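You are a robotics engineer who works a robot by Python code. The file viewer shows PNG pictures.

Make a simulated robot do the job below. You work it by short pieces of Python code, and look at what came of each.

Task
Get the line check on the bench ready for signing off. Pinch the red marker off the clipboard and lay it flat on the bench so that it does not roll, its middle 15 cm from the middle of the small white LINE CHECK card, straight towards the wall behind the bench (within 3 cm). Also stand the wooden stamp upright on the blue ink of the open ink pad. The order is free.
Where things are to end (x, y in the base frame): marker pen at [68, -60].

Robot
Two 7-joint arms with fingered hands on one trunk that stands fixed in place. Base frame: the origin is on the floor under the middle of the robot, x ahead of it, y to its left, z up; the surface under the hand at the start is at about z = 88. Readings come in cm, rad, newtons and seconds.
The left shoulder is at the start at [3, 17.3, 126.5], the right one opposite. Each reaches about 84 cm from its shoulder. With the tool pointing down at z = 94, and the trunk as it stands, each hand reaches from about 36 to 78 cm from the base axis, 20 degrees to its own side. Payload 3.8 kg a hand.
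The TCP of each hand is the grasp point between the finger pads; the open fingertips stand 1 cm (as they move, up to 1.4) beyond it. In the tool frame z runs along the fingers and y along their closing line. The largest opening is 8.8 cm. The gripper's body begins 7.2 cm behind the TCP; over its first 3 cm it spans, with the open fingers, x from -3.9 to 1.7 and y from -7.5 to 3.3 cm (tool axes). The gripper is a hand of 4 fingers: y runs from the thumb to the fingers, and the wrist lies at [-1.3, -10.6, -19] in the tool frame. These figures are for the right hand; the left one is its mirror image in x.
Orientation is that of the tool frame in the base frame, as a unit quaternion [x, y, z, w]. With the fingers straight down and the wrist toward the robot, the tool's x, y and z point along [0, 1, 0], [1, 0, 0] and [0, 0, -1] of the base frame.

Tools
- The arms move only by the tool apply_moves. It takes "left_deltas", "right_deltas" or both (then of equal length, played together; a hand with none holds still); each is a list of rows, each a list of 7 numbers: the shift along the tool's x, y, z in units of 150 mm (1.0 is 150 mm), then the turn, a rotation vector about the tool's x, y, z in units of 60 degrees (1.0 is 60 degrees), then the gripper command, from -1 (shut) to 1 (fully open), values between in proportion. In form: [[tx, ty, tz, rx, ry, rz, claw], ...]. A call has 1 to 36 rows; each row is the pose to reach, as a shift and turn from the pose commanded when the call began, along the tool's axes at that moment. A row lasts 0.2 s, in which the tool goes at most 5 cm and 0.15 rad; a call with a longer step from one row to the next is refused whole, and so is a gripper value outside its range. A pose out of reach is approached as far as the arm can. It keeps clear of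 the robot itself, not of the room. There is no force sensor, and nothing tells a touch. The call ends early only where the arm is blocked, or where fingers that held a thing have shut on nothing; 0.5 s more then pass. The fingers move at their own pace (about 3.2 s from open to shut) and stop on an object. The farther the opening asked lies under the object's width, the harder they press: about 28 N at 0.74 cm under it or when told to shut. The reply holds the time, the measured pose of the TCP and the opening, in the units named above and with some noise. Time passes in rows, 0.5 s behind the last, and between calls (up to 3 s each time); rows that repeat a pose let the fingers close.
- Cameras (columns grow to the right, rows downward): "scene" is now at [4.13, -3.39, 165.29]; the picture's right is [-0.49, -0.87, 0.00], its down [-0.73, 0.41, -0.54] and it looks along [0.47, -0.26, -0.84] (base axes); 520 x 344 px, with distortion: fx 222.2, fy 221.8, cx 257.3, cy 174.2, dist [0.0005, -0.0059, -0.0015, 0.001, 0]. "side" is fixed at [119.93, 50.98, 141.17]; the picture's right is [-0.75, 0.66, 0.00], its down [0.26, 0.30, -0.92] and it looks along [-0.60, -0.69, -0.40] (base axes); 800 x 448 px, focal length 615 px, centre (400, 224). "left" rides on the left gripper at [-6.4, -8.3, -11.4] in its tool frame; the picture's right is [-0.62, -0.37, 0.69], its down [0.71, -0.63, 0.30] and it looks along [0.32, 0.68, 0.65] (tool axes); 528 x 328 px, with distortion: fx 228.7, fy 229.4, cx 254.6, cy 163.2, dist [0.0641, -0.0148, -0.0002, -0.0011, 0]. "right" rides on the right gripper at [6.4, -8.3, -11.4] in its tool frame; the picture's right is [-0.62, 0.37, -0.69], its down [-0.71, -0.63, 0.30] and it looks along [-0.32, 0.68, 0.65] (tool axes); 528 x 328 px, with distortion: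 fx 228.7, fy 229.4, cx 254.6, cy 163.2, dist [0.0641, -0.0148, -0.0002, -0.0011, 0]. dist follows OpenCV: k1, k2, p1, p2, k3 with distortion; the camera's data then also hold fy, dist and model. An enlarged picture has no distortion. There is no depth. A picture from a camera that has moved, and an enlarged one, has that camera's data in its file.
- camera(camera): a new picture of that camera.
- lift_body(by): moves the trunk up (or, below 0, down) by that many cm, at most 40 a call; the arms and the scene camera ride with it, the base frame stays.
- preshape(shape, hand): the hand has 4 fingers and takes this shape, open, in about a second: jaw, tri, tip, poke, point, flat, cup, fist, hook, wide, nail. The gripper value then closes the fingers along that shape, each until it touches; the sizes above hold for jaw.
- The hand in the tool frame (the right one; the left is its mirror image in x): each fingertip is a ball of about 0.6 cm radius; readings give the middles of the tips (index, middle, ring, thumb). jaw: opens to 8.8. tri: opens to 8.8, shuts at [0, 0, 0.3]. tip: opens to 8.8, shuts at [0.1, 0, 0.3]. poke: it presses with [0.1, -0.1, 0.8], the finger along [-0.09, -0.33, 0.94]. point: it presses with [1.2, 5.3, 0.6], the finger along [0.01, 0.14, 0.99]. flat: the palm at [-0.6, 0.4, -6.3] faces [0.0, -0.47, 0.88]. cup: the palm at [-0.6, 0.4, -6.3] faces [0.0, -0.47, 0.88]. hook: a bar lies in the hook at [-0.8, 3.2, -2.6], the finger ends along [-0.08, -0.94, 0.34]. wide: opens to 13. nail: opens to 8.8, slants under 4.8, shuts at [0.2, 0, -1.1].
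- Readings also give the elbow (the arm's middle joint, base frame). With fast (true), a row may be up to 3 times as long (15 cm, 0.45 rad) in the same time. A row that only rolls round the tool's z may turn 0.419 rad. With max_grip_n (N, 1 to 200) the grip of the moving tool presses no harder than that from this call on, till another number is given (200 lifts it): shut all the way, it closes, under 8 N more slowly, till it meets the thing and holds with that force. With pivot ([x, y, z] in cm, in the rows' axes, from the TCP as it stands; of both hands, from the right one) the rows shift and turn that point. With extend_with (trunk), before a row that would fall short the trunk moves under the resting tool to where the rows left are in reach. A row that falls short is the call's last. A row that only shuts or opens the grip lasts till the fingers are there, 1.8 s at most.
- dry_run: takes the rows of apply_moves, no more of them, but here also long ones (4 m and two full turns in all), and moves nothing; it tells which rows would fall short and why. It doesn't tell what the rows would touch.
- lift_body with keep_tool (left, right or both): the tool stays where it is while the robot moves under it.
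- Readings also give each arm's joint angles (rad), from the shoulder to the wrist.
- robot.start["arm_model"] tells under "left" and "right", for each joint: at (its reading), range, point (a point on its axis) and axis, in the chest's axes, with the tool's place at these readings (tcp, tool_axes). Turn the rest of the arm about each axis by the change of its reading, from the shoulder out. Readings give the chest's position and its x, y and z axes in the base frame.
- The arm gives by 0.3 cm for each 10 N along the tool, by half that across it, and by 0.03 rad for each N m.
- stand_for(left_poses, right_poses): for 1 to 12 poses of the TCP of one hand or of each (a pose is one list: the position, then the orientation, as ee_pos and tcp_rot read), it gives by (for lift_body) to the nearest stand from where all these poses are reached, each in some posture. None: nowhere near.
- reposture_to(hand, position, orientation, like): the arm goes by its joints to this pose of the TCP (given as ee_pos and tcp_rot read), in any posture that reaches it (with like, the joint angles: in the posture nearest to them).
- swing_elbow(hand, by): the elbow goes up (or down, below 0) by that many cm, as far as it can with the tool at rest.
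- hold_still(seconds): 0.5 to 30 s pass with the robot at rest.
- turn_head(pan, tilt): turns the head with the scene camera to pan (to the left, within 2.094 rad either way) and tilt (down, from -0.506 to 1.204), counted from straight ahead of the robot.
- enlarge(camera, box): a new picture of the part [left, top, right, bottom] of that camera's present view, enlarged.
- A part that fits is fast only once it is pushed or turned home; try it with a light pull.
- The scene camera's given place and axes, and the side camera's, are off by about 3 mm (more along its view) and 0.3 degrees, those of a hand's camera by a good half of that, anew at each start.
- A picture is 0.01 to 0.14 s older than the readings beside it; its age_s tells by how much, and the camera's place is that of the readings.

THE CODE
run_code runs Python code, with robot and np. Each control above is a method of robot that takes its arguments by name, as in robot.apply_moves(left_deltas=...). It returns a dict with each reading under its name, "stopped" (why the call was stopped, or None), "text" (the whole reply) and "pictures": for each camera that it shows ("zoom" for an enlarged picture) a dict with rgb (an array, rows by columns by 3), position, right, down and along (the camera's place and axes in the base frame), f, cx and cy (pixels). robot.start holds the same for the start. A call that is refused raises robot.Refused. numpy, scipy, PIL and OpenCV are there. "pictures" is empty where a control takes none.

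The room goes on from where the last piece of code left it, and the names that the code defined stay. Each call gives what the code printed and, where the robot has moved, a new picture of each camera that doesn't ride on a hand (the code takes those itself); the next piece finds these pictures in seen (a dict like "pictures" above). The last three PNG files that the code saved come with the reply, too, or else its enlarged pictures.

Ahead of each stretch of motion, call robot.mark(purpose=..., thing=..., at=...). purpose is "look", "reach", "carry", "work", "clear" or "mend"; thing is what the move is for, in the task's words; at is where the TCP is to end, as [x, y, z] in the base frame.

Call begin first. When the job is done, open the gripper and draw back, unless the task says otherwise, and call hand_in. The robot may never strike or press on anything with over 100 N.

Request:
begin()

```text
The code runs in /workdir/runs/start0.
t: 0.0
left_ee_pos: [58.41, 33.83, 119.51]
left_tcp_rot: [0.707, 0.707, 0.0, 0.0]
left_grip_width: 8.74
left_shape: jaw
left_fingertips: [[-0.51, 4.92, 0.22], [0.99, 4.96, 0.33], [2.35, 5.03, -0.03], [-0.01, -4.98, 0.08]]
left_joint angles: [-0.028, 0.513, -0.429, 1.534, 0.255, 0.422, -0.586]
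left_elbow: [21.65, 27.16, 150.96]
right_ee_pos: [33.04, -33.16, 110.21]
right_tcp_rot: [0.707, 0.707, -0.001, 0.0]
right_grip_width: 8.75
right_shape: jaw
right_fingertips: [[0.53, 4.87, 0.24], [-0.86, 5.01, 0.25], [-2.33, 4.96, 0.03], [0.01, -4.98, 0.15]]
right_joint angles: [0.791, 0.077, 0.129, 2.515, -0.752, -0.215, 0.012]
right_elbow: [7.81, -32.16, 155.03]
trunk travel left (down, up): [-27.2, 31.8]
chest position: [-0.14, -0.04, 126.47]
chest axes: [[1.0, 0.0004, -0.0002], [-0.0004, 1.0, 0.0], [0.0002, 0.0, 1.0]]
head pan, tilt: [-0.508, 0.998]
at 0 s; pictures: scene, side
```

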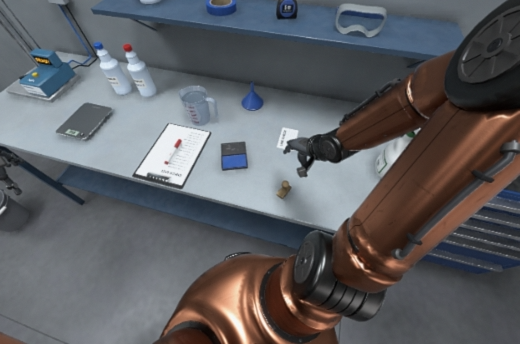

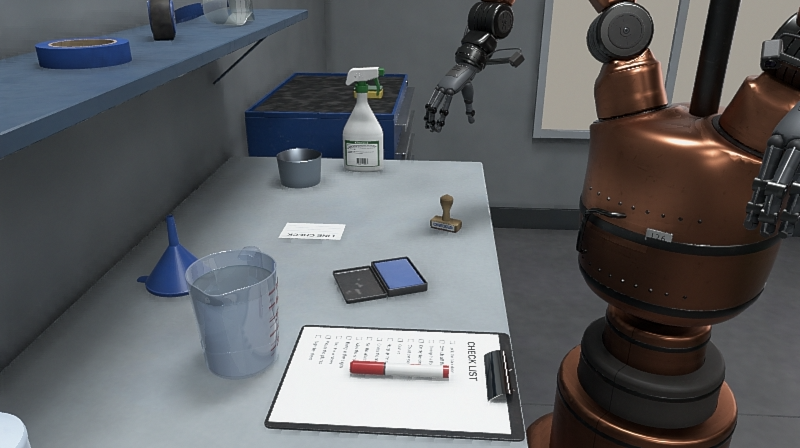

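```python
from PIL import Image
import cv2, json
print(robot.start.keys())
for k,p in robot.start['pictures'].items():
    print(k, {a:(b if a!='rgb' else b.shape) for a,b in p.items()})
print(robot.start['arm_model'])
def save(p,name,s=1):
    im=Image.fromarray(np.asarray(p['rgb']).astype(np.uint8))
    if s!=1: im=im.resize((int(im.width*s),int(im.height*s)),Image.LANCZOS)
    im.save(name)
Z={}
Z['sc1']=robot.enlarge(camera='scene',box=[120,100,330,230])['pictures']['zoom']
Z['sd1']=robot.enlarge(camera='side',box=[260,170,520,320])['pictures']['zoom']
Z['sd2']=robot.enlarge(camera='side',box=[260,300,530,448])['pictures']['zoom']
for k,p in Z.items():
    print(k, {a:(b if a!='rgb' else b.shape) for a,b in p.items()})
    save(p,k+'.png')
```

```text
dict_keys(['stopped', 'text', 't', 'left_ee_pos', 'left_tcp_rot', 'left_grip_width', 'left_shape', 'left_fingertips', 'left_joint angles', 'left_elbow', 'right_ee_pos', 'right_tcp_rot', 'right_grip_width', 'right_shape', 'right_fingertips', 'right_joint angles', 'right_elbow', 'trunk travel left (down, up)', 'chest position', 'chest axes', 'head pan, tilt', 'pictures', 'arm_model'])
scene {'position': array([  4.13,  -3.39, 165.29]), 'right': array([-4.866e-01, -8.736e-01,  1.000e-04]), 'down': array([-0.7345,  0.4091, -0.5414]), 'along': array([ 0.4729, -0.2636, -0.8408]), 'f': 222.2, 'cx': 257.3, 'cy': 174.2, 'fy': 221.8, 'dist': array([ 0.0005, -0.0059, -0.0015,  0.001 ,  0.    ]), 'model': 'radial', 'age_s': 0.051, 'rgb': (344, 520, 3)}
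right {'position': array([ 24.8 , -26.73, 121.61]), 'right': array([ 0.3699, -0.6195,  0.6924]), 'down': array([-0.6298, -0.7151, -0.3034]), 'along': array([ 0.6831, -0.3239, -0.6546]), 'f': 228.7, 'cx': 254.6, 'cy': 163.2, 'fy': 229.4, 'dist': array([ 0.0641, -0.0148, -0.0002, -0.0011,  0.    ]), 'model': 'radial', 'age_s': 0.04, 'rgb': (328, 528, 3)}
left {'position': array([ 50.09,  27.23, 130.95]), 'right': array([-0.3683, -0.6192, -0.6934]), 'down': array([-0.6297,  0.715 , -0.3039]), 'along': array([ 0.684 ,  0.3247, -0.6533]), 'f': 228.7, 'cx': 254.6, 'cy': 163.2, 'fy': 229.4, 'dist': array([ 0.0641, -0.0148, -0.0002, -0.0011,  0.    ]), 'model': 'radial', 'age_s': 0.047, 'rgb': (328, 528, 3)}
side {'position': array([119.93,  50.98, 141.17]), 'right': array([-0.7543,  0.6565,  0.    ]), 'down': array([ 0.2642,  0.3036, -0.9154]), 'along': array([-0.601 , -0.6905, -0.4025]), 'f': 615.4, 'cx': 400.0, 'cy': 224.0, 'age_s': 0.021, 'rgb': (448, 800, 3)}
{'left': {'at': [-0.02862, 0.5133, -0.42883, 1.53345, 0.25534, 0.4222, -0.58573], 'range': [[-2.25147, 2.25147], [-1.46608, 2.05949], [-2.56563, 2.56563], [0.03491, 2.56563], [-2.86234, 2.86234], [-2.00713, 2.00713], [-3.00197, 3.00197]], 'point': [[2.97, 11.92, -14.83], [2.97, 17.35, 0.03], [7.72, 20.11, 7.99], [21.64, 27.32, 24.6], [31.1, 30.46, 22.62], [47.73, 35.05, 12.04], [51.94, 35.05, 6.45]], 'axis': [[-0.0002, 0.3429, 0.9394], [0.0286, 0.939, -0.3428], [-0.4906, -0.2856, -0.8233], [-0.3361, 0.9337, -0.1236], [-0.8217, -0.2266, 0.5229], [-0.4415, 0.8334, -0.3326], [-0.6019, -0.0001, 0.7986]], 'slides': [False, False, False, False, False, False, False], 'tcp': [58.32, 33.79, -6.94], 'tool_axes': [[-0.0001, 1.0, 0.0001], [1.0, 0.0001, 0.0001], [0.0001, 0.0001, -1.0]]}, 'right': {'at': [0.78994, 0.07714, 0.13003,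 2.51467, -0.75294, -0.21415, 0.01274], 'range': [[-2.25147, 2.25147], [-1.46608, 2.05949], [-2.56563, 2.56563], [0.03491, 2.56563], [-2.86234, 2.86234], [-2.00713, 2.00713], [-3.00197, 3.00197]], 'point': [[2.97, -11.92, -14.83], [2.97, -17.34, 0.03], [3.49, -21.15, 8.9], [7.51, -31.97, 28.62], [13.87, -34.39, 21.07], [22.34, -34.44, 2.69], [26.56, -34.44, -2.9]], 'axis': [[0.0002, 0.3429, -0.9394], [0.7102, 0.6613, 0.2415], [0.0541, -0.3933, 0.9178], [0.6132, 0.7385, 0.2804], [0.4185, -0.0027, -0.9082], [-0.0107, 0.9999, -0.0079], [0.6019, 0.0002, -0.7986]], 'slides': [False, False, False, False, False, False, False], 'tcp': [32.93, -33.18, -16.29], 'tool_axes': [[-0.0004, 1.0, -0.0001], [1.0, 0.0004, 0.0001], [0.0001, -0.0001, -1.0]]}}
sc1 {'position': array([  4.13,  -3.39, 165.29]), 'right': array([-4.866e-01, -8.736e-01,  1.000e-04]), 'down': array([-0.7345,  0.4091, -0.5414]), 'along': array([ 0.4729, -0.2636, -0.8408]), 'f': 548.8, 'cx': 340.4, 'cy': 195.5, 'age_s': 0.051, 'rgb': (347, 520, 3)}
sd1 {'position': array([119.93,  50.98, 141.17]), 'right': array([-0.7543,  0.6565,  0.    ]), 'down': array([ 0.2642,  0.3036, -0.9154]), 'along': array([-0.601 , -0.6905, -0.4025]), 'f': 1838.1, 'cx': 429.9, 'cy': 161.3, 'age_s': 0.021, 'rgb': (448, 800, 3)}
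sd2 {'position': array([119.93,  50.98, 141.17]), 'right': array([-0.7543,  0.6565,  0.    ]), 'down': array([ 0.2642,  0.3036, -0.9154]), 'along': array([-0.601 , -0.6905, -0.4025]), 'f': 1823.5, 'cx': 414.8, 'cy': -215.7, 'age_s': 0.021, 'rgb': (448, 800, 3)}
at 0 s; pictures: sc1.png, sd1.png, sd2.png
```

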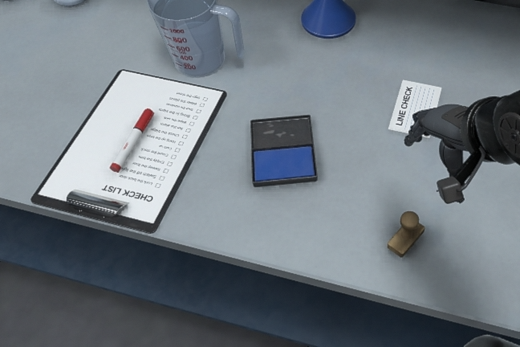

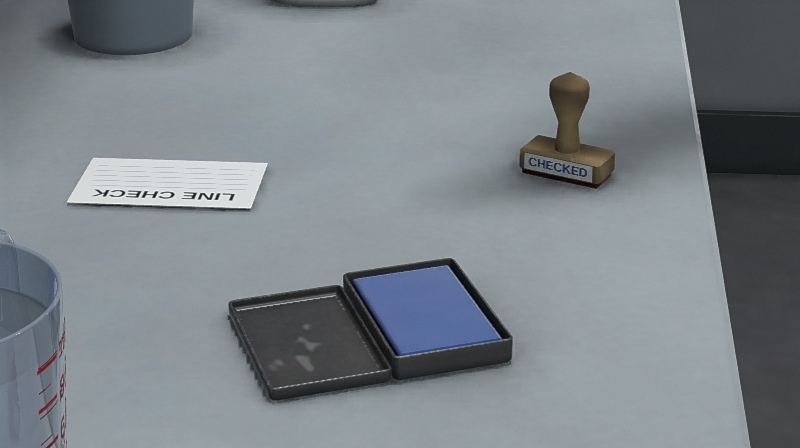

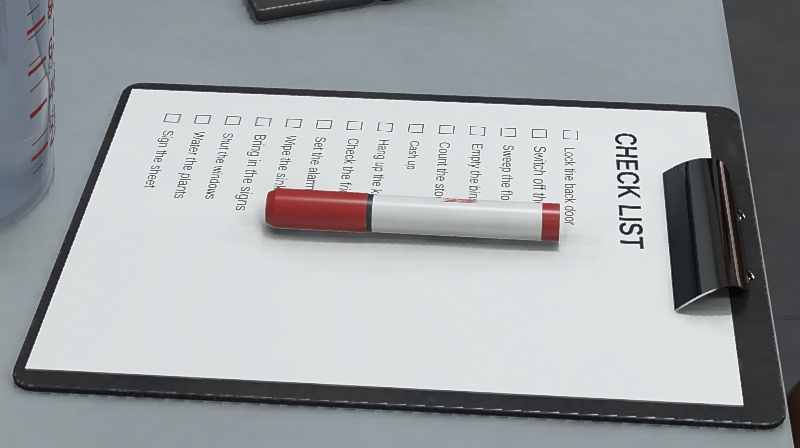

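```python
def ray(p,u,v):
    fx=p['f']; fy=p.get('fy',fx)
    if 'dist' in p and p['dist'] is not None:
        K=np.array([[fx,0,p['cx']],[0,fy,p['cy']],[0,0,1.]])
        x,y=cv2.undistortPoints(np.array([[[u,v]]],float),K,np.array(p['dist'],float))[0,0]
    else:
        x=(u-p['cx'])/fx; y=(v-p['cy'])/fy
    d=np.array(p['along'])+x*np.array(p['right'])+y*np.array(p['down'])
    return np.array(p['position'],float), d/np.linalg.norm(d)
def onz(p,u,v,z):
    o,d=ray(p,u,v); return o+d*(z-o[2])/d[2]
def tri(*obs):
    A=np.zeros((3,3));b=np.zeros(3);R=[]
    for p,u,v in obs:
        o,d=ray(p,u,v);M=np.eye(3)-np.outer(d,d);A+=M;b+=M@o;R.append((o,M))
    X=np.linalg.solve(A,b)
    return X,[round(float(np.linalg.norm(M@(X-o))),2) for o,M in R]
def proj(p,X):
    X=np.array(X,float)-p['position']
    x=X@p['right']/(X@p['along']); y=X@p['down']/(X@p['along'])
    if 'dist' in p:
        k1,k2,p1,p2,k3=p['dist'];r2=x*x+y*y;s=1+k1*r2+k2*r2*r2
        x,y=x*s+2*p1*x*y+p2*(r2+2*x*x), y*s+p1*(r2+2*y*y)+2*p2*x*y
    return np.array([p['cx']+p['f']*x,p['cy']+p.get('fy',p['f'])*y])
np.set_printoptions(precision=2,suppress=True)
sc,s1,s2=Z['sc1'],Z['sd1'],Z['sd2']
print('card', tri((sc,403,80),(s1,67,203)), tri((sc,442,87),(s1,93,158)), tri((sc,388,129),(s1,251,208)))
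print('clip paper', tri((sc,123,71),(s2,26,368)), tri((sc,223,92),(s2,132,89)), tri((sc,153,223),(s2,707,112)), tri((sc,38,194),(s2,743,404)))
print('marker', tri((sc,149,110),(s2,266,208)), tri((sc,114,168),(s2,559,222)))
print('ink', tri((sc,254,151),(s1,398,354)), tri((sc,311,147),(s1,354,280)), tri((sc,314,175),(s1,448,265)), tri((sc,255,181),(s1,501,338)))
print('stamp top', tri((sc,410,218),(s1,570,73)))
Z['sc_m']=robot.enlarge(camera='scene',box=[130,120,220,190])['pictures']['zoom']
Z['sc_s']=robot.enlarge(camera='scene',box=[215,135,305,205])['pictures']['zoom']
Z['sd_s']=robot.enlarge(camera='side',box=[380,175,510,250])['pictures']['zoom']
for k in ['sc_m','sc_s','sd_s']: save(Z[k],k+'.png',2 if k[1]=='c' else 1)
```

```text
card (array([ 64.35, -50.64,  88.5 ]), [0.22, 0.22]) (array([ 59.06, -56.  ,  88.59]), [0.28, 0.28]) (array([ 55.44, -41.72,  88.51]), [0.2, 0.2])
clip paper (array([93.04, -4.49, 88.57]), [0.01, 0.01]) (array([ 78.31, -19.3 ,  88.62]), [0.08, 0.08]) (array([57.33,  1.58, 88.52]), [0.11, 0.11]) (array([72.15, 16.39, 88.49]), [0.05, 0.05])
marker (array([79.84, -5.6 , 89.57]), [0.07, 0.07]) (array([70.28,  3.81, 89.43]), [0.11, 0.11])
ink (array([ 61.94, -18.46,  89.58]), [0.07, 0.07]) (array([ 57.95, -27.46,  89.44]), [0.14, 0.14]) (array([ 52.38, -25.12,  89.51]), [0.16, 0.16]) (array([ 56.2 , -16.06,  89.49]), [0.03, 0.03])
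stamp top (array([ 34.81, -32.16,  95.72]), [0.06, 0.06])
at 0 s; pictures: sc_m.png, sc_s.png, sd_s.png
```

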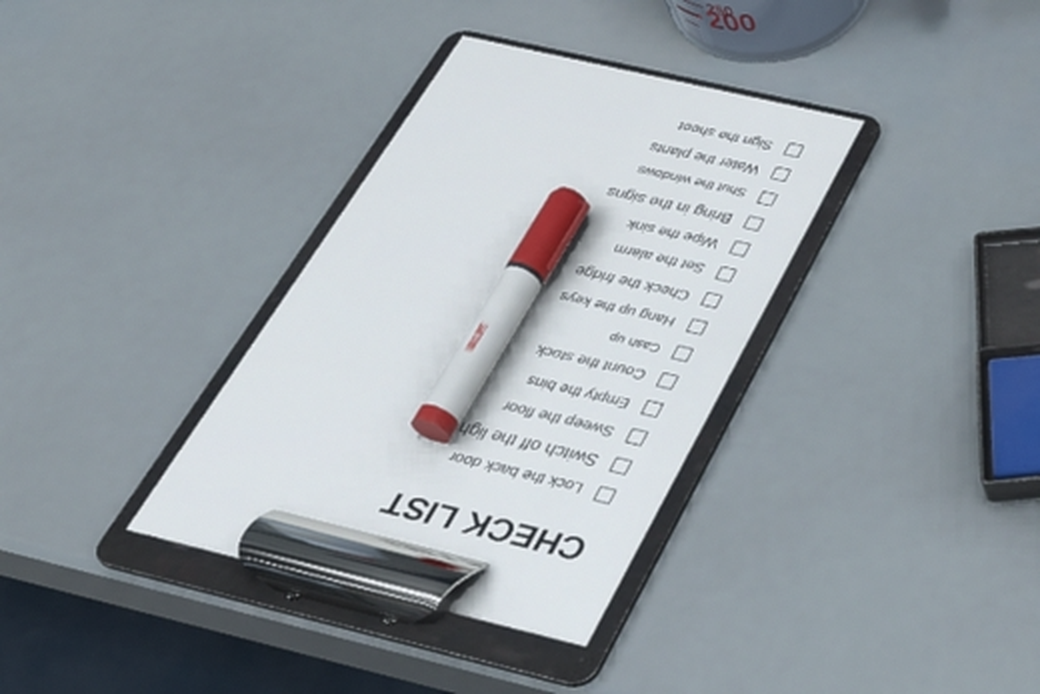

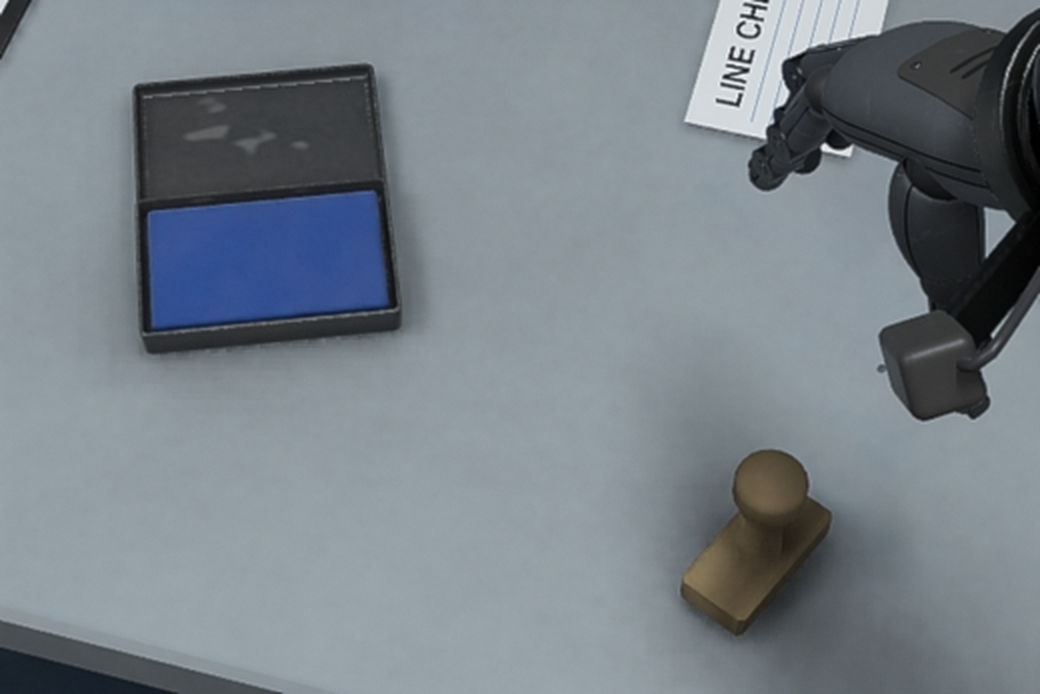

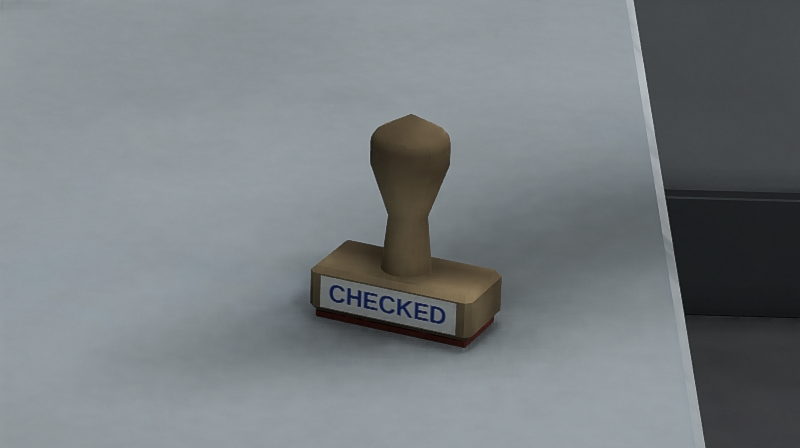

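```python
from scipy.spatial.transform import Rotation as Rot, Slerp
a,b,m=Z['sc_s'],Z['sd_s'],Z['sc_m']
S0=robot.start['pictures']['scene']; D0=robot.start['pictures']['side']
print('knob ctr', tri((a,771/2,488/2),(b,411,153)))
print('knob tip', tri((a,773/2,478/2),(b,411,115)))
K=tri((a,771/2,488/2),(b,411,153))[0]
dist=(K-b['position'])@b['along']; print('cm/px',dist/b['f'],'knob dia',80*dist/b['f'],'neck',41*dist/b['f'])
for z in [88.2,89,90,90.5,91,92,92.5,93,94,94.5,95,95.7]: print(z,proj(b,[K[0],K[1],z]))
print('base top corners side', [onz(b,u,v,90.3) for u,v in [(308,272),(347,239),(505,272),(470,306)]])
print('base top corners scene', [onz(a,u/2,v/2,90.3) for u,v in [(679,582),(739,622),(835,514)]])
print('rubber bottom', onz(b,316,315,88.2), onz(b,465,347,88.2), onz(b,494,321,88.2))
print('bench edge', onz(D0,482,162,88.2), onz(D0,527,440,88.2), onz(sc,0,199,88.2), onz(sc,519,331,88.2))
print('bench back', onz(D0,232,157,88.2), onz(D0,0,370,88.2))
print('funnel', tri((S0,252,84),(D0,170,215)), 'jug', tri((S0,194,95),(D0,232,268)), 'cup', onz(D0,300,180,88.2), 'spray', onz(D0,363,166,88.2))
print('tape on shelf', tri((S0,221,4),(D0,83,47)))
def Rtool(yaw,lean=0,tilt=0):
    # yaw: heading of tool y; lean: about the closing line, wrist toward +x; tilt: about the level cross axis, fingers outward
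    y=np.array([np.cos(np.radians(yaw)),np.sin(np.radians(yaw)),0]); z=np.array([0,0,-1.]); x=np.cross(y,z)
    R=np.c_[x,y,z]
    return R@Rot.from_rotvec([-np.radians(tilt),0,0]).as_matrix()@Rot.from_rotvec([0,-np.radians(lean),0]).as_matrix()
def pose(p,R): return [float(v) for v in p]+[float(v) for v in Rot.from_matrix(R).as_quat()]
W=np.array([-1.3,-10.6,-19]); SH=np.array([2.83,-17.38])
for lean,tilt in [(0,0),(20,5),(25,5),(30,5),(35,5),(40,5),(45,5),(30,10),(35,10),(40,10),(40,0),(45,0)]:
    R=Rtool(45.5,lean,tilt); p=np.array([75.06,-0.9,89.5]); w=p+R@W
    best=min([(np.linalg.norm((np.array([67.8,-59.5,89.2])+Rtool(yw,lean,tilt)@W)[:2]-SH),yw) for yw in range(-60,60)])
    r1=robot.stand_for(right_poses=[pose(p,R)]); r2=robot.stand_for(right_poses=[pose([67.8,-59.5,89.2],Rtool(best[1],lean,tilt))])
    print(lean,tilt,'pick',round(np.linalg.norm(w[:2]-SH),1),'wz',round(w[2],1),'place',np.round(best,1),r1.get('by'),r2.get('by'))
print(r2['text'])
```

```text
knob ctr (array([ 34.9 , -32.24,  94.46]), [0.24, 0.24])
knob tip (array([ 34.79, -32.19,  95.74]), [0.05, 0.05])
cm/px 0.034646277979433496 knob dia 2.77170223835468 neck 1.4204973971567734
88.2 [400.06 314.18]
89 [400.73 293.45]
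90 [401.57 267.4 ]
90.5 [401.99 254.31]
91 [402.42 241.19]
92 [403.27 214.81]
92.5 [403.69 201.55]
93 [404.12 188.26]
94 [404.98 161.55]
94.5 [405.42 148.13]
95 [405.85 134.67]
95.7 [406.46 115.75]
base top corners side [array([ 38.15, -33.6 ,  90.3 ]), array([ 35.07, -34.83,  90.3 ]), array([ 32.98, -29.09,  90.3 ]), array([ 36.  , -27.85,  90.3 ])]
base top corners scene [array([ 35.09, -28.81,  90.3 ]), array([ 32.53, -29.9 ,  90.3 ]), array([ 34.67, -35.72,  90.3 ])]
rubber bottom [ 37.2  -34.13  88.2 ] [ 35.18 -28.78  88.2 ] [ 32.83 -29.65  88.2 ]
bench edge [ -4.37 -57.19  88.2 ] [71.34 18.16 88.2 ] [74.44 22.25 88.2 ] [ 14.67 -38.74  88.2 ]
bench back [  45.79 -106.93   88.2 ] [115.82 -38.36  88.2 ]
funnel (array([ 86.29, -46.38, 100.52]), [0.37, 0.37]) jug (array([ 88.86, -18.99, 102.51]), [0.05, 0.05]) cup [ 41.77 -77.71  88.2 ] spray [ 22.68 -76.09  88.2 ]
tape on shelf (array([ 96.6 , -39.35, 129.94]), [0.04, 0.04])
0 0 pick 66.2 wz 108.5 place [ 66.7 -40. ] None None
20 5 pick 61.0 wz 106.8 place [64.2 -9. ] None None
25 5 pick 60.2 wz 106.3 place [63.5 -3. ] None None
30 5 pick 59.4 wz 105.6 place [62.8  2. ] -20.0 None
35 5 pick 58.7 wz 104.8 place [61.9  6. ] -20.0 None
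40 5 pick 58.1 wz 103.9 place [61.1 10. ] -20.0 None
45 5 pick 57.5 wz 102.9 place [60.2 14. ] -20.0 None
30 10 pick 58.3 wz 104.5 place [61.6 -1. ] -20.0 None
35 10 pick 57.6 wz 103.7 place [60.9  4. ] -20.0 None
40 10 pick 57.0 wz 102.8 place [60.2  8. ] -20.0 None
40 0 pick 59.2 wz 104.9 place [62. 14.] -20.0 None
45 0 pick 58.6 wz 103.9 place [61. 17.] -20.0 None
by: None
at 0 s; pictures: scene, side
```

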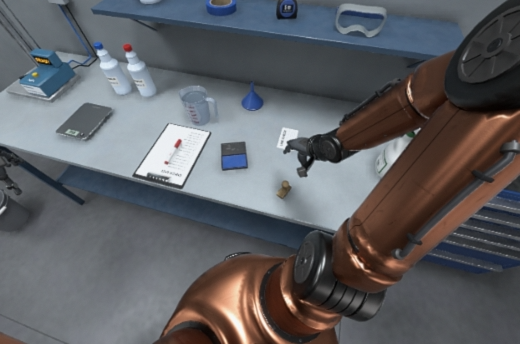

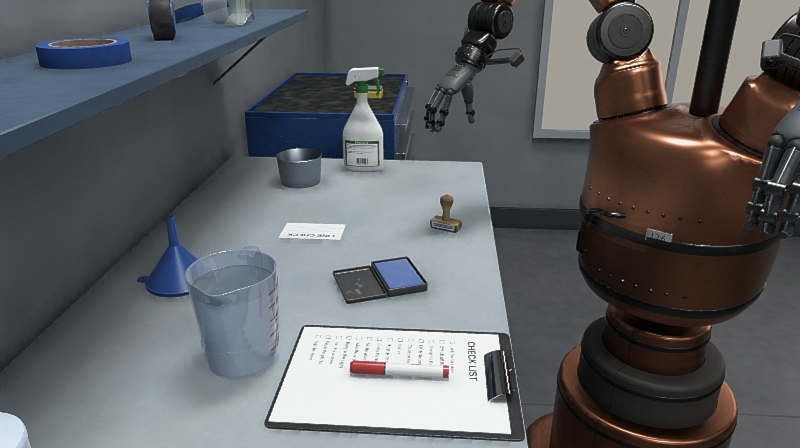

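```python
cmdP=np.array(robot.start['right_ee_pos'],float); cmdR=Rtool(0)
def rows_for(poses,P0=None,R0=None):
    P0=cmdP if P0 is None else P0; R0=cmdR if R0 is None else R0
    out=[]
    for p,R,g in poses:
        t=R0.T@(np.array(p)-P0)/15.; r=Rot.from_matrix(R0.T@R).as_rotvec()/np.radians(60)
        out.append([float(v) for v in (*t,*r,g)])
    return out
for lean,tilt,yw in [(35,5,6),(40,5,10),(35,10,4),(40,10,8),(45,10,12),(45,15,8)]:
    R=Rtool(yw,lean,tilt); p=np.array([67.8,-59.5,89.2+23])
    w=p+R@W
    r=robot.dry_run(right_deltas=rows_for([(p,R,1)]))
    print(lean,tilt,round(np.linalg.norm(w-np.array([*SH,126.5])),2),r['text'])
print(robot.stand_for(right_poses=[pose([67.8,-59.5,89.2],Rtool(12,45,10))])['text'])
Z['sd_h']=robot.enlarge(camera='side',box=[380,0,580,150])['pictures']['zoom']
Z['sd_m']=robot.enlarge(camera='side',box=[335,335,465,405])['pictures']['zoom']
save(Z['sd_h'],'a.png'); save(Z['sd_m'],'b.png'); save(robot.start['pictures']['right'],'c.png',2)
```

```text
35 5 61.94 every row is in reach
right fingertips at the last pose, as now bent (base frame): [[72.6, -58.7, 112.2], [72.8, -59.9, 112.9], [72.8, -60.9, 113.9], [62.8, -60.1, 111.7]]
40 5 61.07 every row is in reach
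right fingertips at the last pose, as now bent (base frame): [[72.5, -58.4, 112.1], [72.8, -59.5, 113.0], [72.8, -60.4, 114.1], [62.8, -60.4, 111.7]]
35 10 60.91 every row is in reach
right fingertips at the last pose, as now bent (base frame): [[72.6, -58.9, 112.6], [72.7, -60.1, 113.3], [72.5, -61.1, 114.4], [62.8, -59.9, 111.2]]
40 10 60.18 every row is in reach
right fingertips at the last pose, as now bent (base frame): [[72.6, -58.6, 112.6], [72.7, -59.7, 113.4], [72.6, -60.6, 114.5], [62.9, -60.3, 111.3]]
45 10 59.47 every row is in reach
right fingertips at the last pose, as now bent (base frame): [[72.5, -58.3, 112.6], [72.7, -59.3, 113.5], [72.6, -60.1, 114.7], [62.9, -60.6, 111.3]]
45 15 58.77 every row is in reach
right fingertips at the last pose, as now bent (base frame): [[72.5, -58.6, 113.0], [72.5, -59.7, 113.9], [72.3, -60.5, 115.1], [63.0, -60.2, 110.8]]
by: None
at 0 s; pictures: scene, side, a.png, b.png, c.png
```

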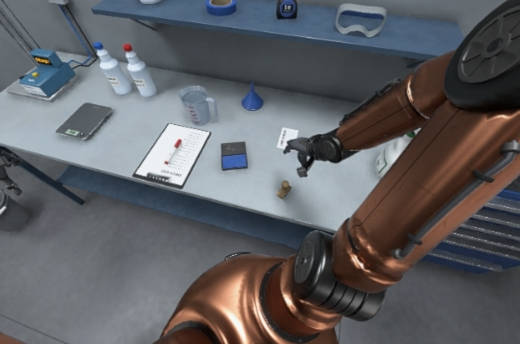

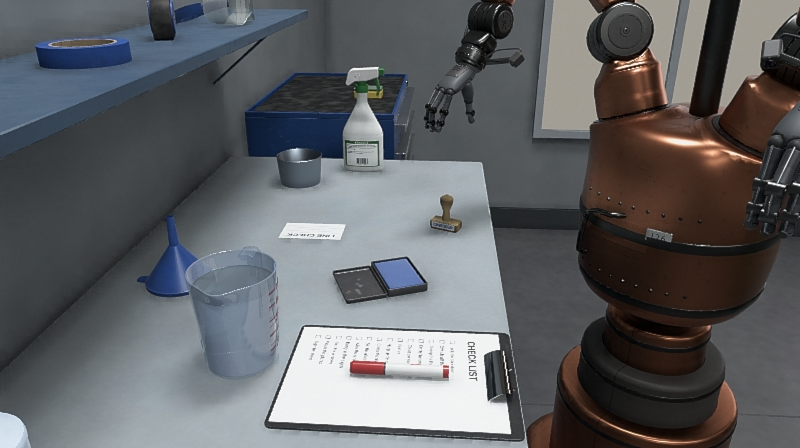

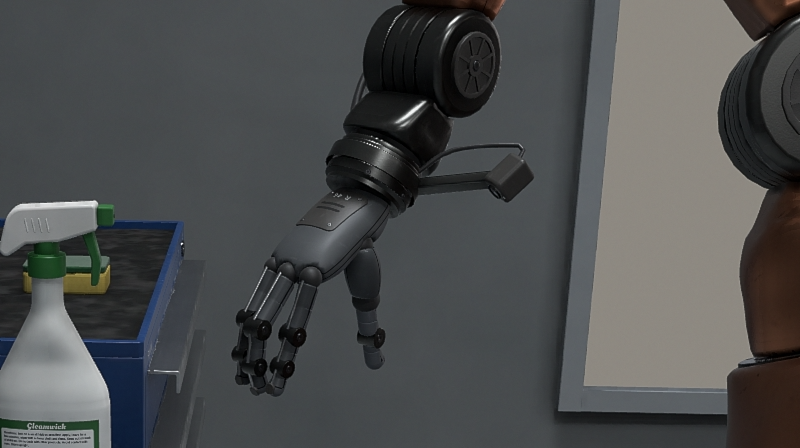

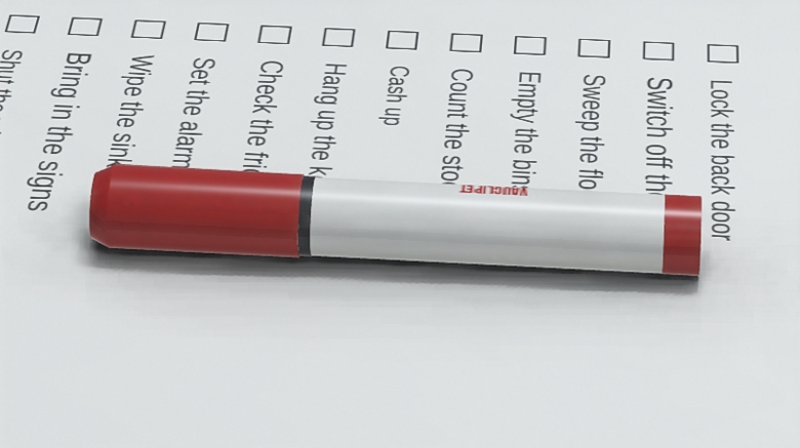

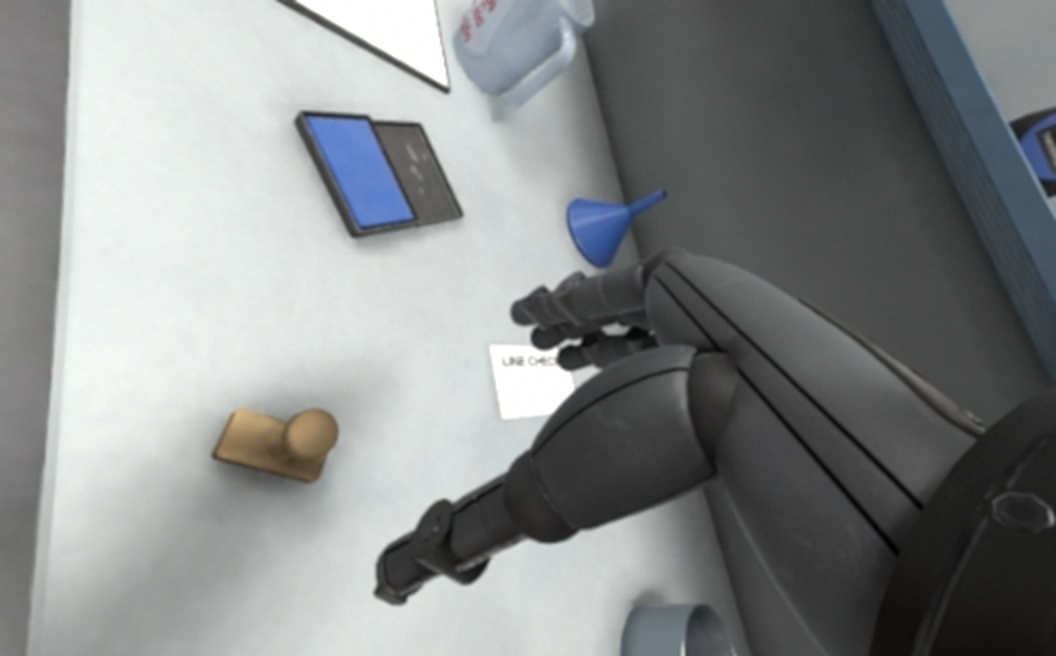

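```python
H0=robot.start['pictures']['right']
print('knob',tri((a,771/2,488/2),(b,411,153),(H0,311/2-.25,433/2-.25)), tri((b,411,153),(H0,311/2-.25,433/2-.25)))
def blue_quad(p,box=None):
    im=np.asarray(p['rgb']).astype(int)
    mk=((im[...,2]-im[...,0])>40).astype(np.uint8)
    n,lab,st,ce=cv2.connectedComponentsWithStats(mk)
    u,v=proj(p,[57.1,-21.8,89.5]); l=lab[int(v),int(u)]
    ys,xs=np.nonzero(lab==l)
    c=cv2.findContours((lab==l).astype(np.uint8),cv2.RETR_EXTERNAL,cv2.CHAIN_APPROX_NONE)[0][0][:,0]
    P=np.array([onz(p,x,y,89.5)[:2] for x,y in c],np.float32)
    return cv2.minAreaRect(P)
Z['h1']=robot.enlarge(camera='right',box=[90,40,330,250])['pictures']['zoom']
for p in [a,s1,Z['h1']]: print(blue_quad(p))
print('card',[onz(s1,u,v,88.3) for u,v in [(67,203),(93,158),(268,163),(251,208)]], onz(H0,489/2,343/2,88.3), onz(H0,500/2,419/2,88.3))
def smooth(s): return s*s*(3-2*s)
def interpR(R0,R1,s): return R0@Rot.from_rotvec(s*Rot.from_matrix(R0.T@R1).as_rotvec()).as_matrix()
def gval(w): return float(np.clip(w/8.8*2-1,-1,1))
def seg(p0,R0,g0,p1,R1,g1,n,ease=smooth):
    p0=np.array(p0,float);p1=np.array(p1,float)
    return [(p0+(p1-p0)*ease(i/n),interpR(R0,R1,ease(i/n)),g0+(g1-g0)*i/n) for i in range(1,n+1)]
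Rs=Rtool(20); ps=np.array([34.9,-32.15,94.3])+0.2*Rs[:,0]
Ri=Rtool(20-44.2); pi_=np.array([57.1,-21.8,95.6])+0.2*Ri[:,0]
print(robot.dry_run(right_deltas=rows_for([(ps+[0,0,5],Rs,.3),(ps,Rs,.3),(ps+[0,0,6],Rs,.3),(pi_+[0,0,5],Ri,.3),(pi_,Ri,.3)]))['text'])
save(Z['h1'],'a.png',2)
```

```text
knob (array([ 34.9 , -32.4 ,  94.44]), [0.16, 0.35, 0.24]) (array([ 34.8 , -32.42,  94.36]), [0.28, 0.28])
((57.235347747802734, -21.86502456665039), (9.924276351928711, 6.284217834472656), 67.5430679321289)
((57.16653823852539, -21.61083984375), (9.838305473327637, 6.098490238189697), 66.9395523071289)
((57.12125778198242, -22.136154174804688), (9.98996353149414, 6.257234573364258), 67.18219757080078)
card [array([ 64.21, -50.6 ,  88.3 ]), array([ 58.83, -56.03,  88.3 ]), array([ 49.89, -47.07,  88.3 ]), array([ 55.25, -41.74,  88.3 ])] [ 55.61 -42.16  88.3 ] [ 49.86 -47.53  88.3 ]
every row is in reach
right fingertips at the last pose, as now bent (base frame): [[61.8, -23.2, 95.4], [61.3, -24.5, 95.3], [60.7, -25.8, 95.6], [52.5, -19.6, 95.5]]
at 0 s; pictures: scene, side, a.png
```

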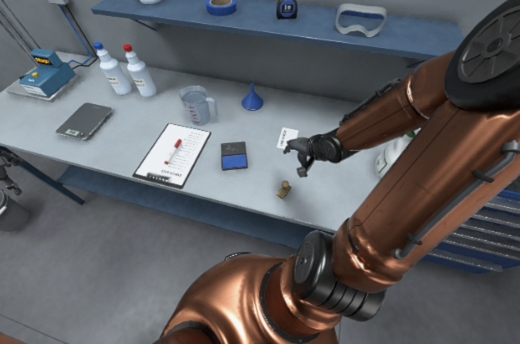

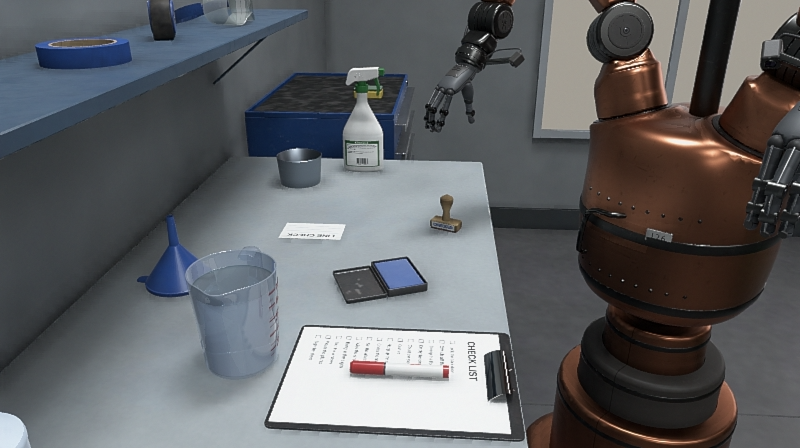

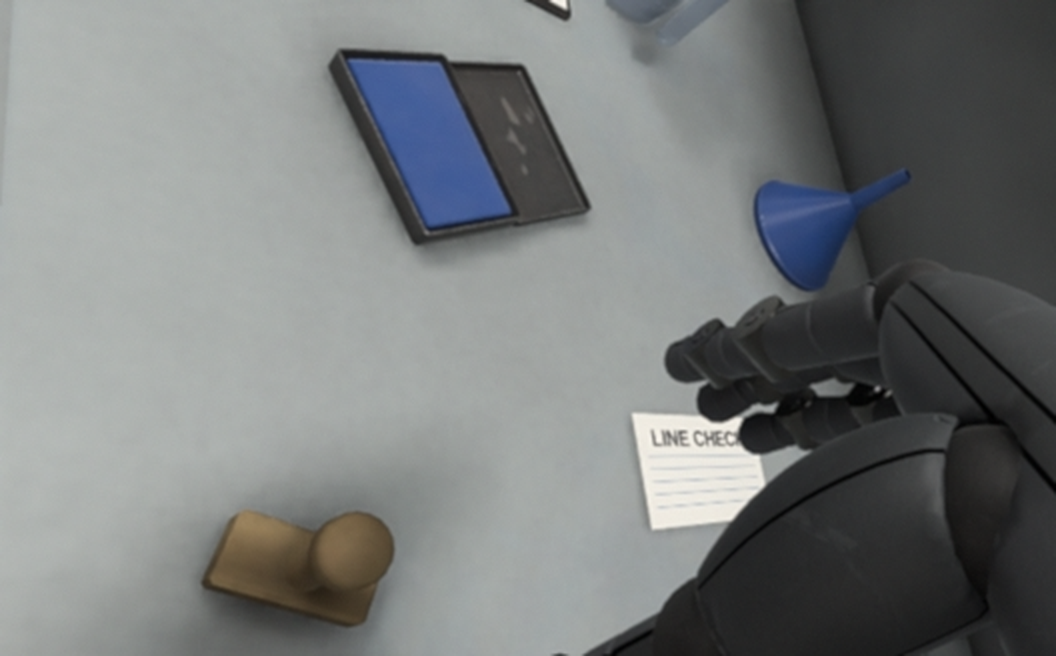

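```python
cmdG=1.0
def show(r):
    for k in ['stopped','t','right_ee_pos','right_tcp_rot','right_grip_width','right_fingertips','right_joint angles','right_elbow','chest position']:
        print(k, r.get(k))
def go(poses,**kw):
    global cmdP,cmdR,cmdG,last
    r=robot.apply_moves(right_deltas=rows_for(poses),**kw)
    cmdP,cmdR,cmdG=np.array(poses[-1][0],float),poses[-1][1],poses[-1][2]
    last=r; show(r)
    Rm=Rot.from_quat(r['right_tcp_rot']).as_matrix()
    print('err',np.array(r['right_ee_pos'])-cmdP, np.degrees(Rot.from_matrix(Rm@cmdR.T).as_rotvec()))
    return r
ps=np.array([34.9,-32.3,94.3])+0.2*Rs[:,0]
robot.mark(purpose='reach',thing='wooden stamp',at=[float(v) for v in ps])
r=robot.preshape(shape='tri',hand='right'); show(r)
n=9; P=[]
for i in range(1,n+1):
    s=i/n; sx=smooth(min(1,s/0.7))
    p=cmdP+(ps-cmdP)*np.array([sx,sx,smooth(s)])
    P.append((p,interpR(cmdR,Rs,sx),1+(gval(5.4)-1)*min(1,s/0.8)))
r=go(P)
h=robot.camera(camera='right')['pictures']['right']; save(h,'a.png',2)
z1=robot.enlarge(camera='side',box=[380,165,510,240])['pictures']['zoom']; save(z1,'b.png')
z2=robot.enlarge(camera='scene',box=[245,150,335,210])['pictures']['zoom']; save(z2,'c.png',2)
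```

```text
stopped None
t 0.9
right_ee_pos [33.02, -33.17, 110.22]
right_tcp_rot [0.707, 0.707, -0.001, 0.0]
right_grip_width 8.65
right_fingertips [[0.66, 4.92, 0.23], [-0.73, 5.03, 0.35], [-2.06, -0.73, -4.42], [0.01, -4.98, 0.15]]
right_joint angles [0.791, 0.077, 0.129, 2.515, -0.752, -0.215, 0.012]
right_elbow [7.35, -31.78, 154.98]
chest position [-0.14, -0.04, 126.47]
stopped None
t 3.1
right_ee_pos [34.74, -32.12, 94.26]
right_tcp_rot [0.575, 0.818, -0.001, 0.001]
right_grip_width 5.39
right_fingertips [[0.64, 3.27, 0.43], [-0.73, 3.23, 0.29], [-2.08, -0.59, -4.53], [0.03, -3.27, 0.35]]
right_joint angles [0.791, 0.677, -0.012, 2.281, -0.873, -0.48, -0.346]
right_elbow [18.97, -40.76, 142.47]
chest position [-0.14, -0.04, 126.47]
err [-0.09 -0.01 -0.04] [-0.16 -0.03 -0.21]
at 3 s; pictures: scene, side, a.png, b.png, c.png
```

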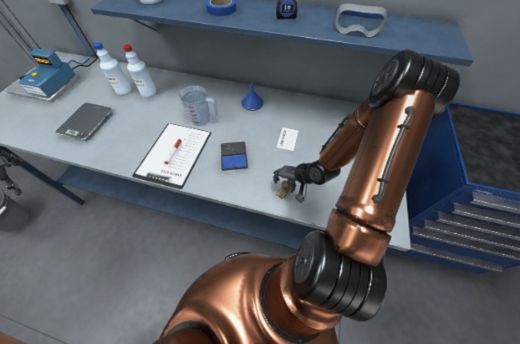

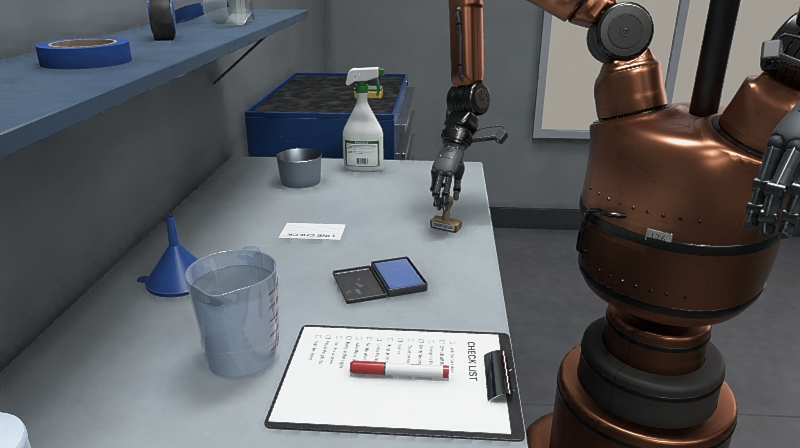

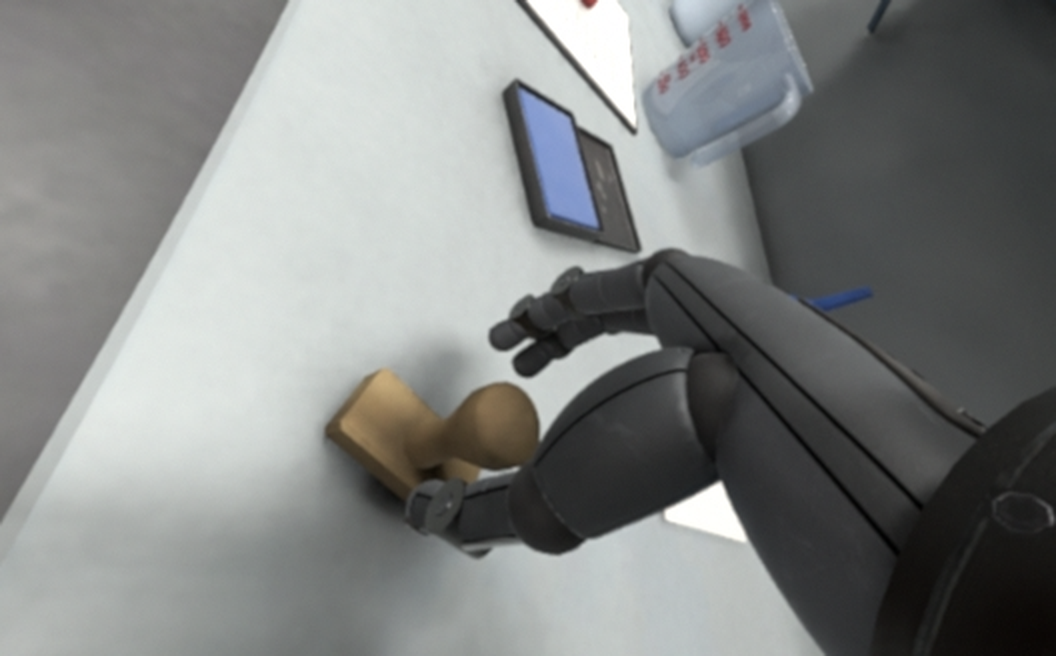

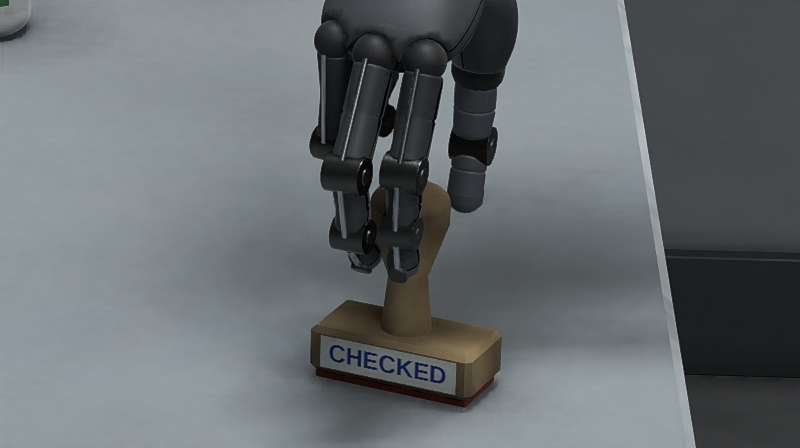

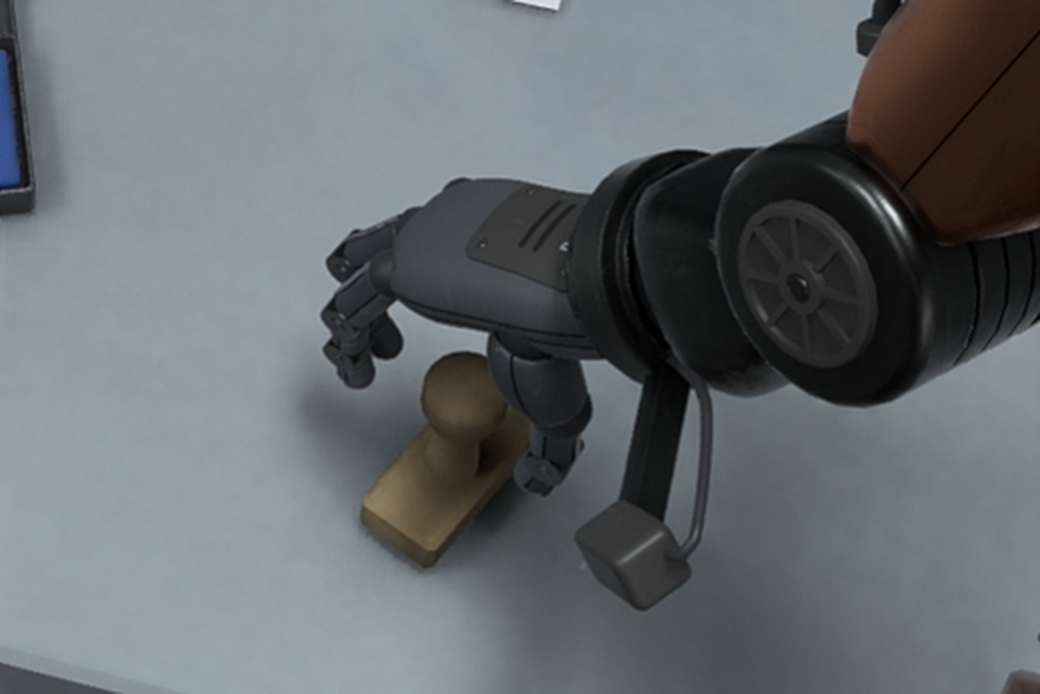

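```python
def tips(r):
    Rm=Rot.from_quat(r['right_tcp_rot']).as_matrix()
    return np.array(r['right_ee_pos'])+np.array(r['right_fingertips'])@Rm.T
def totool(X,r):
    return Rot.from_quat(r['right_tcp_rot']).as_matrix().T@(np.array(X)-np.array(r['right_ee_pos']))
def overlay(p,pts,name,s=2,rad=0.6):
    im=cv2.resize(np.asarray(p['rgb']).astype(np.uint8),None,fx=s,fy=s,interpolation=cv2.INTER_CUBIC)
    for X in pts:
        rr=rad
        if len(X)==4: rr=X[3]; X=X[:3]
        u,v=(proj(p,X)+.5)*s-.5; d=(np.array(X)-p['position'])@p['along']
        cv2.circle(im,(int(round(u)),int(round(v))),max(1,int(rr*p['f']/d*s)),(0,255,0),1,cv2.LINE_AA)
    Image.fromarray(im).save(name)
Kn,e=tri((h,493/2,425/2),(z1,411,215),(z2,463/2,393/2)); print(Kn,e,totool(Kn,last))
Kn2,e=tri((h,493/2,425/2),(H0,311/2,433/2)); print(Kn2,e,totool(Kn2,last))
T=list(tips(last))+[[*Kn,1.39]]
overlay(h,T,'a.png'); overlay(z1,T,'b.png',1); overlay(z2,T,'c.png')
```

```text
[ 34.91 -32.41  94.34] [0.25, 0.35, 0.32] [-0.33  0.06 -0.08]
[ 35.14 -32.78  93.96] [0.01, 0.01] [-0.75  0.15  0.3 ]
at 3 s; pictures: a.png, b.png, c.png
```

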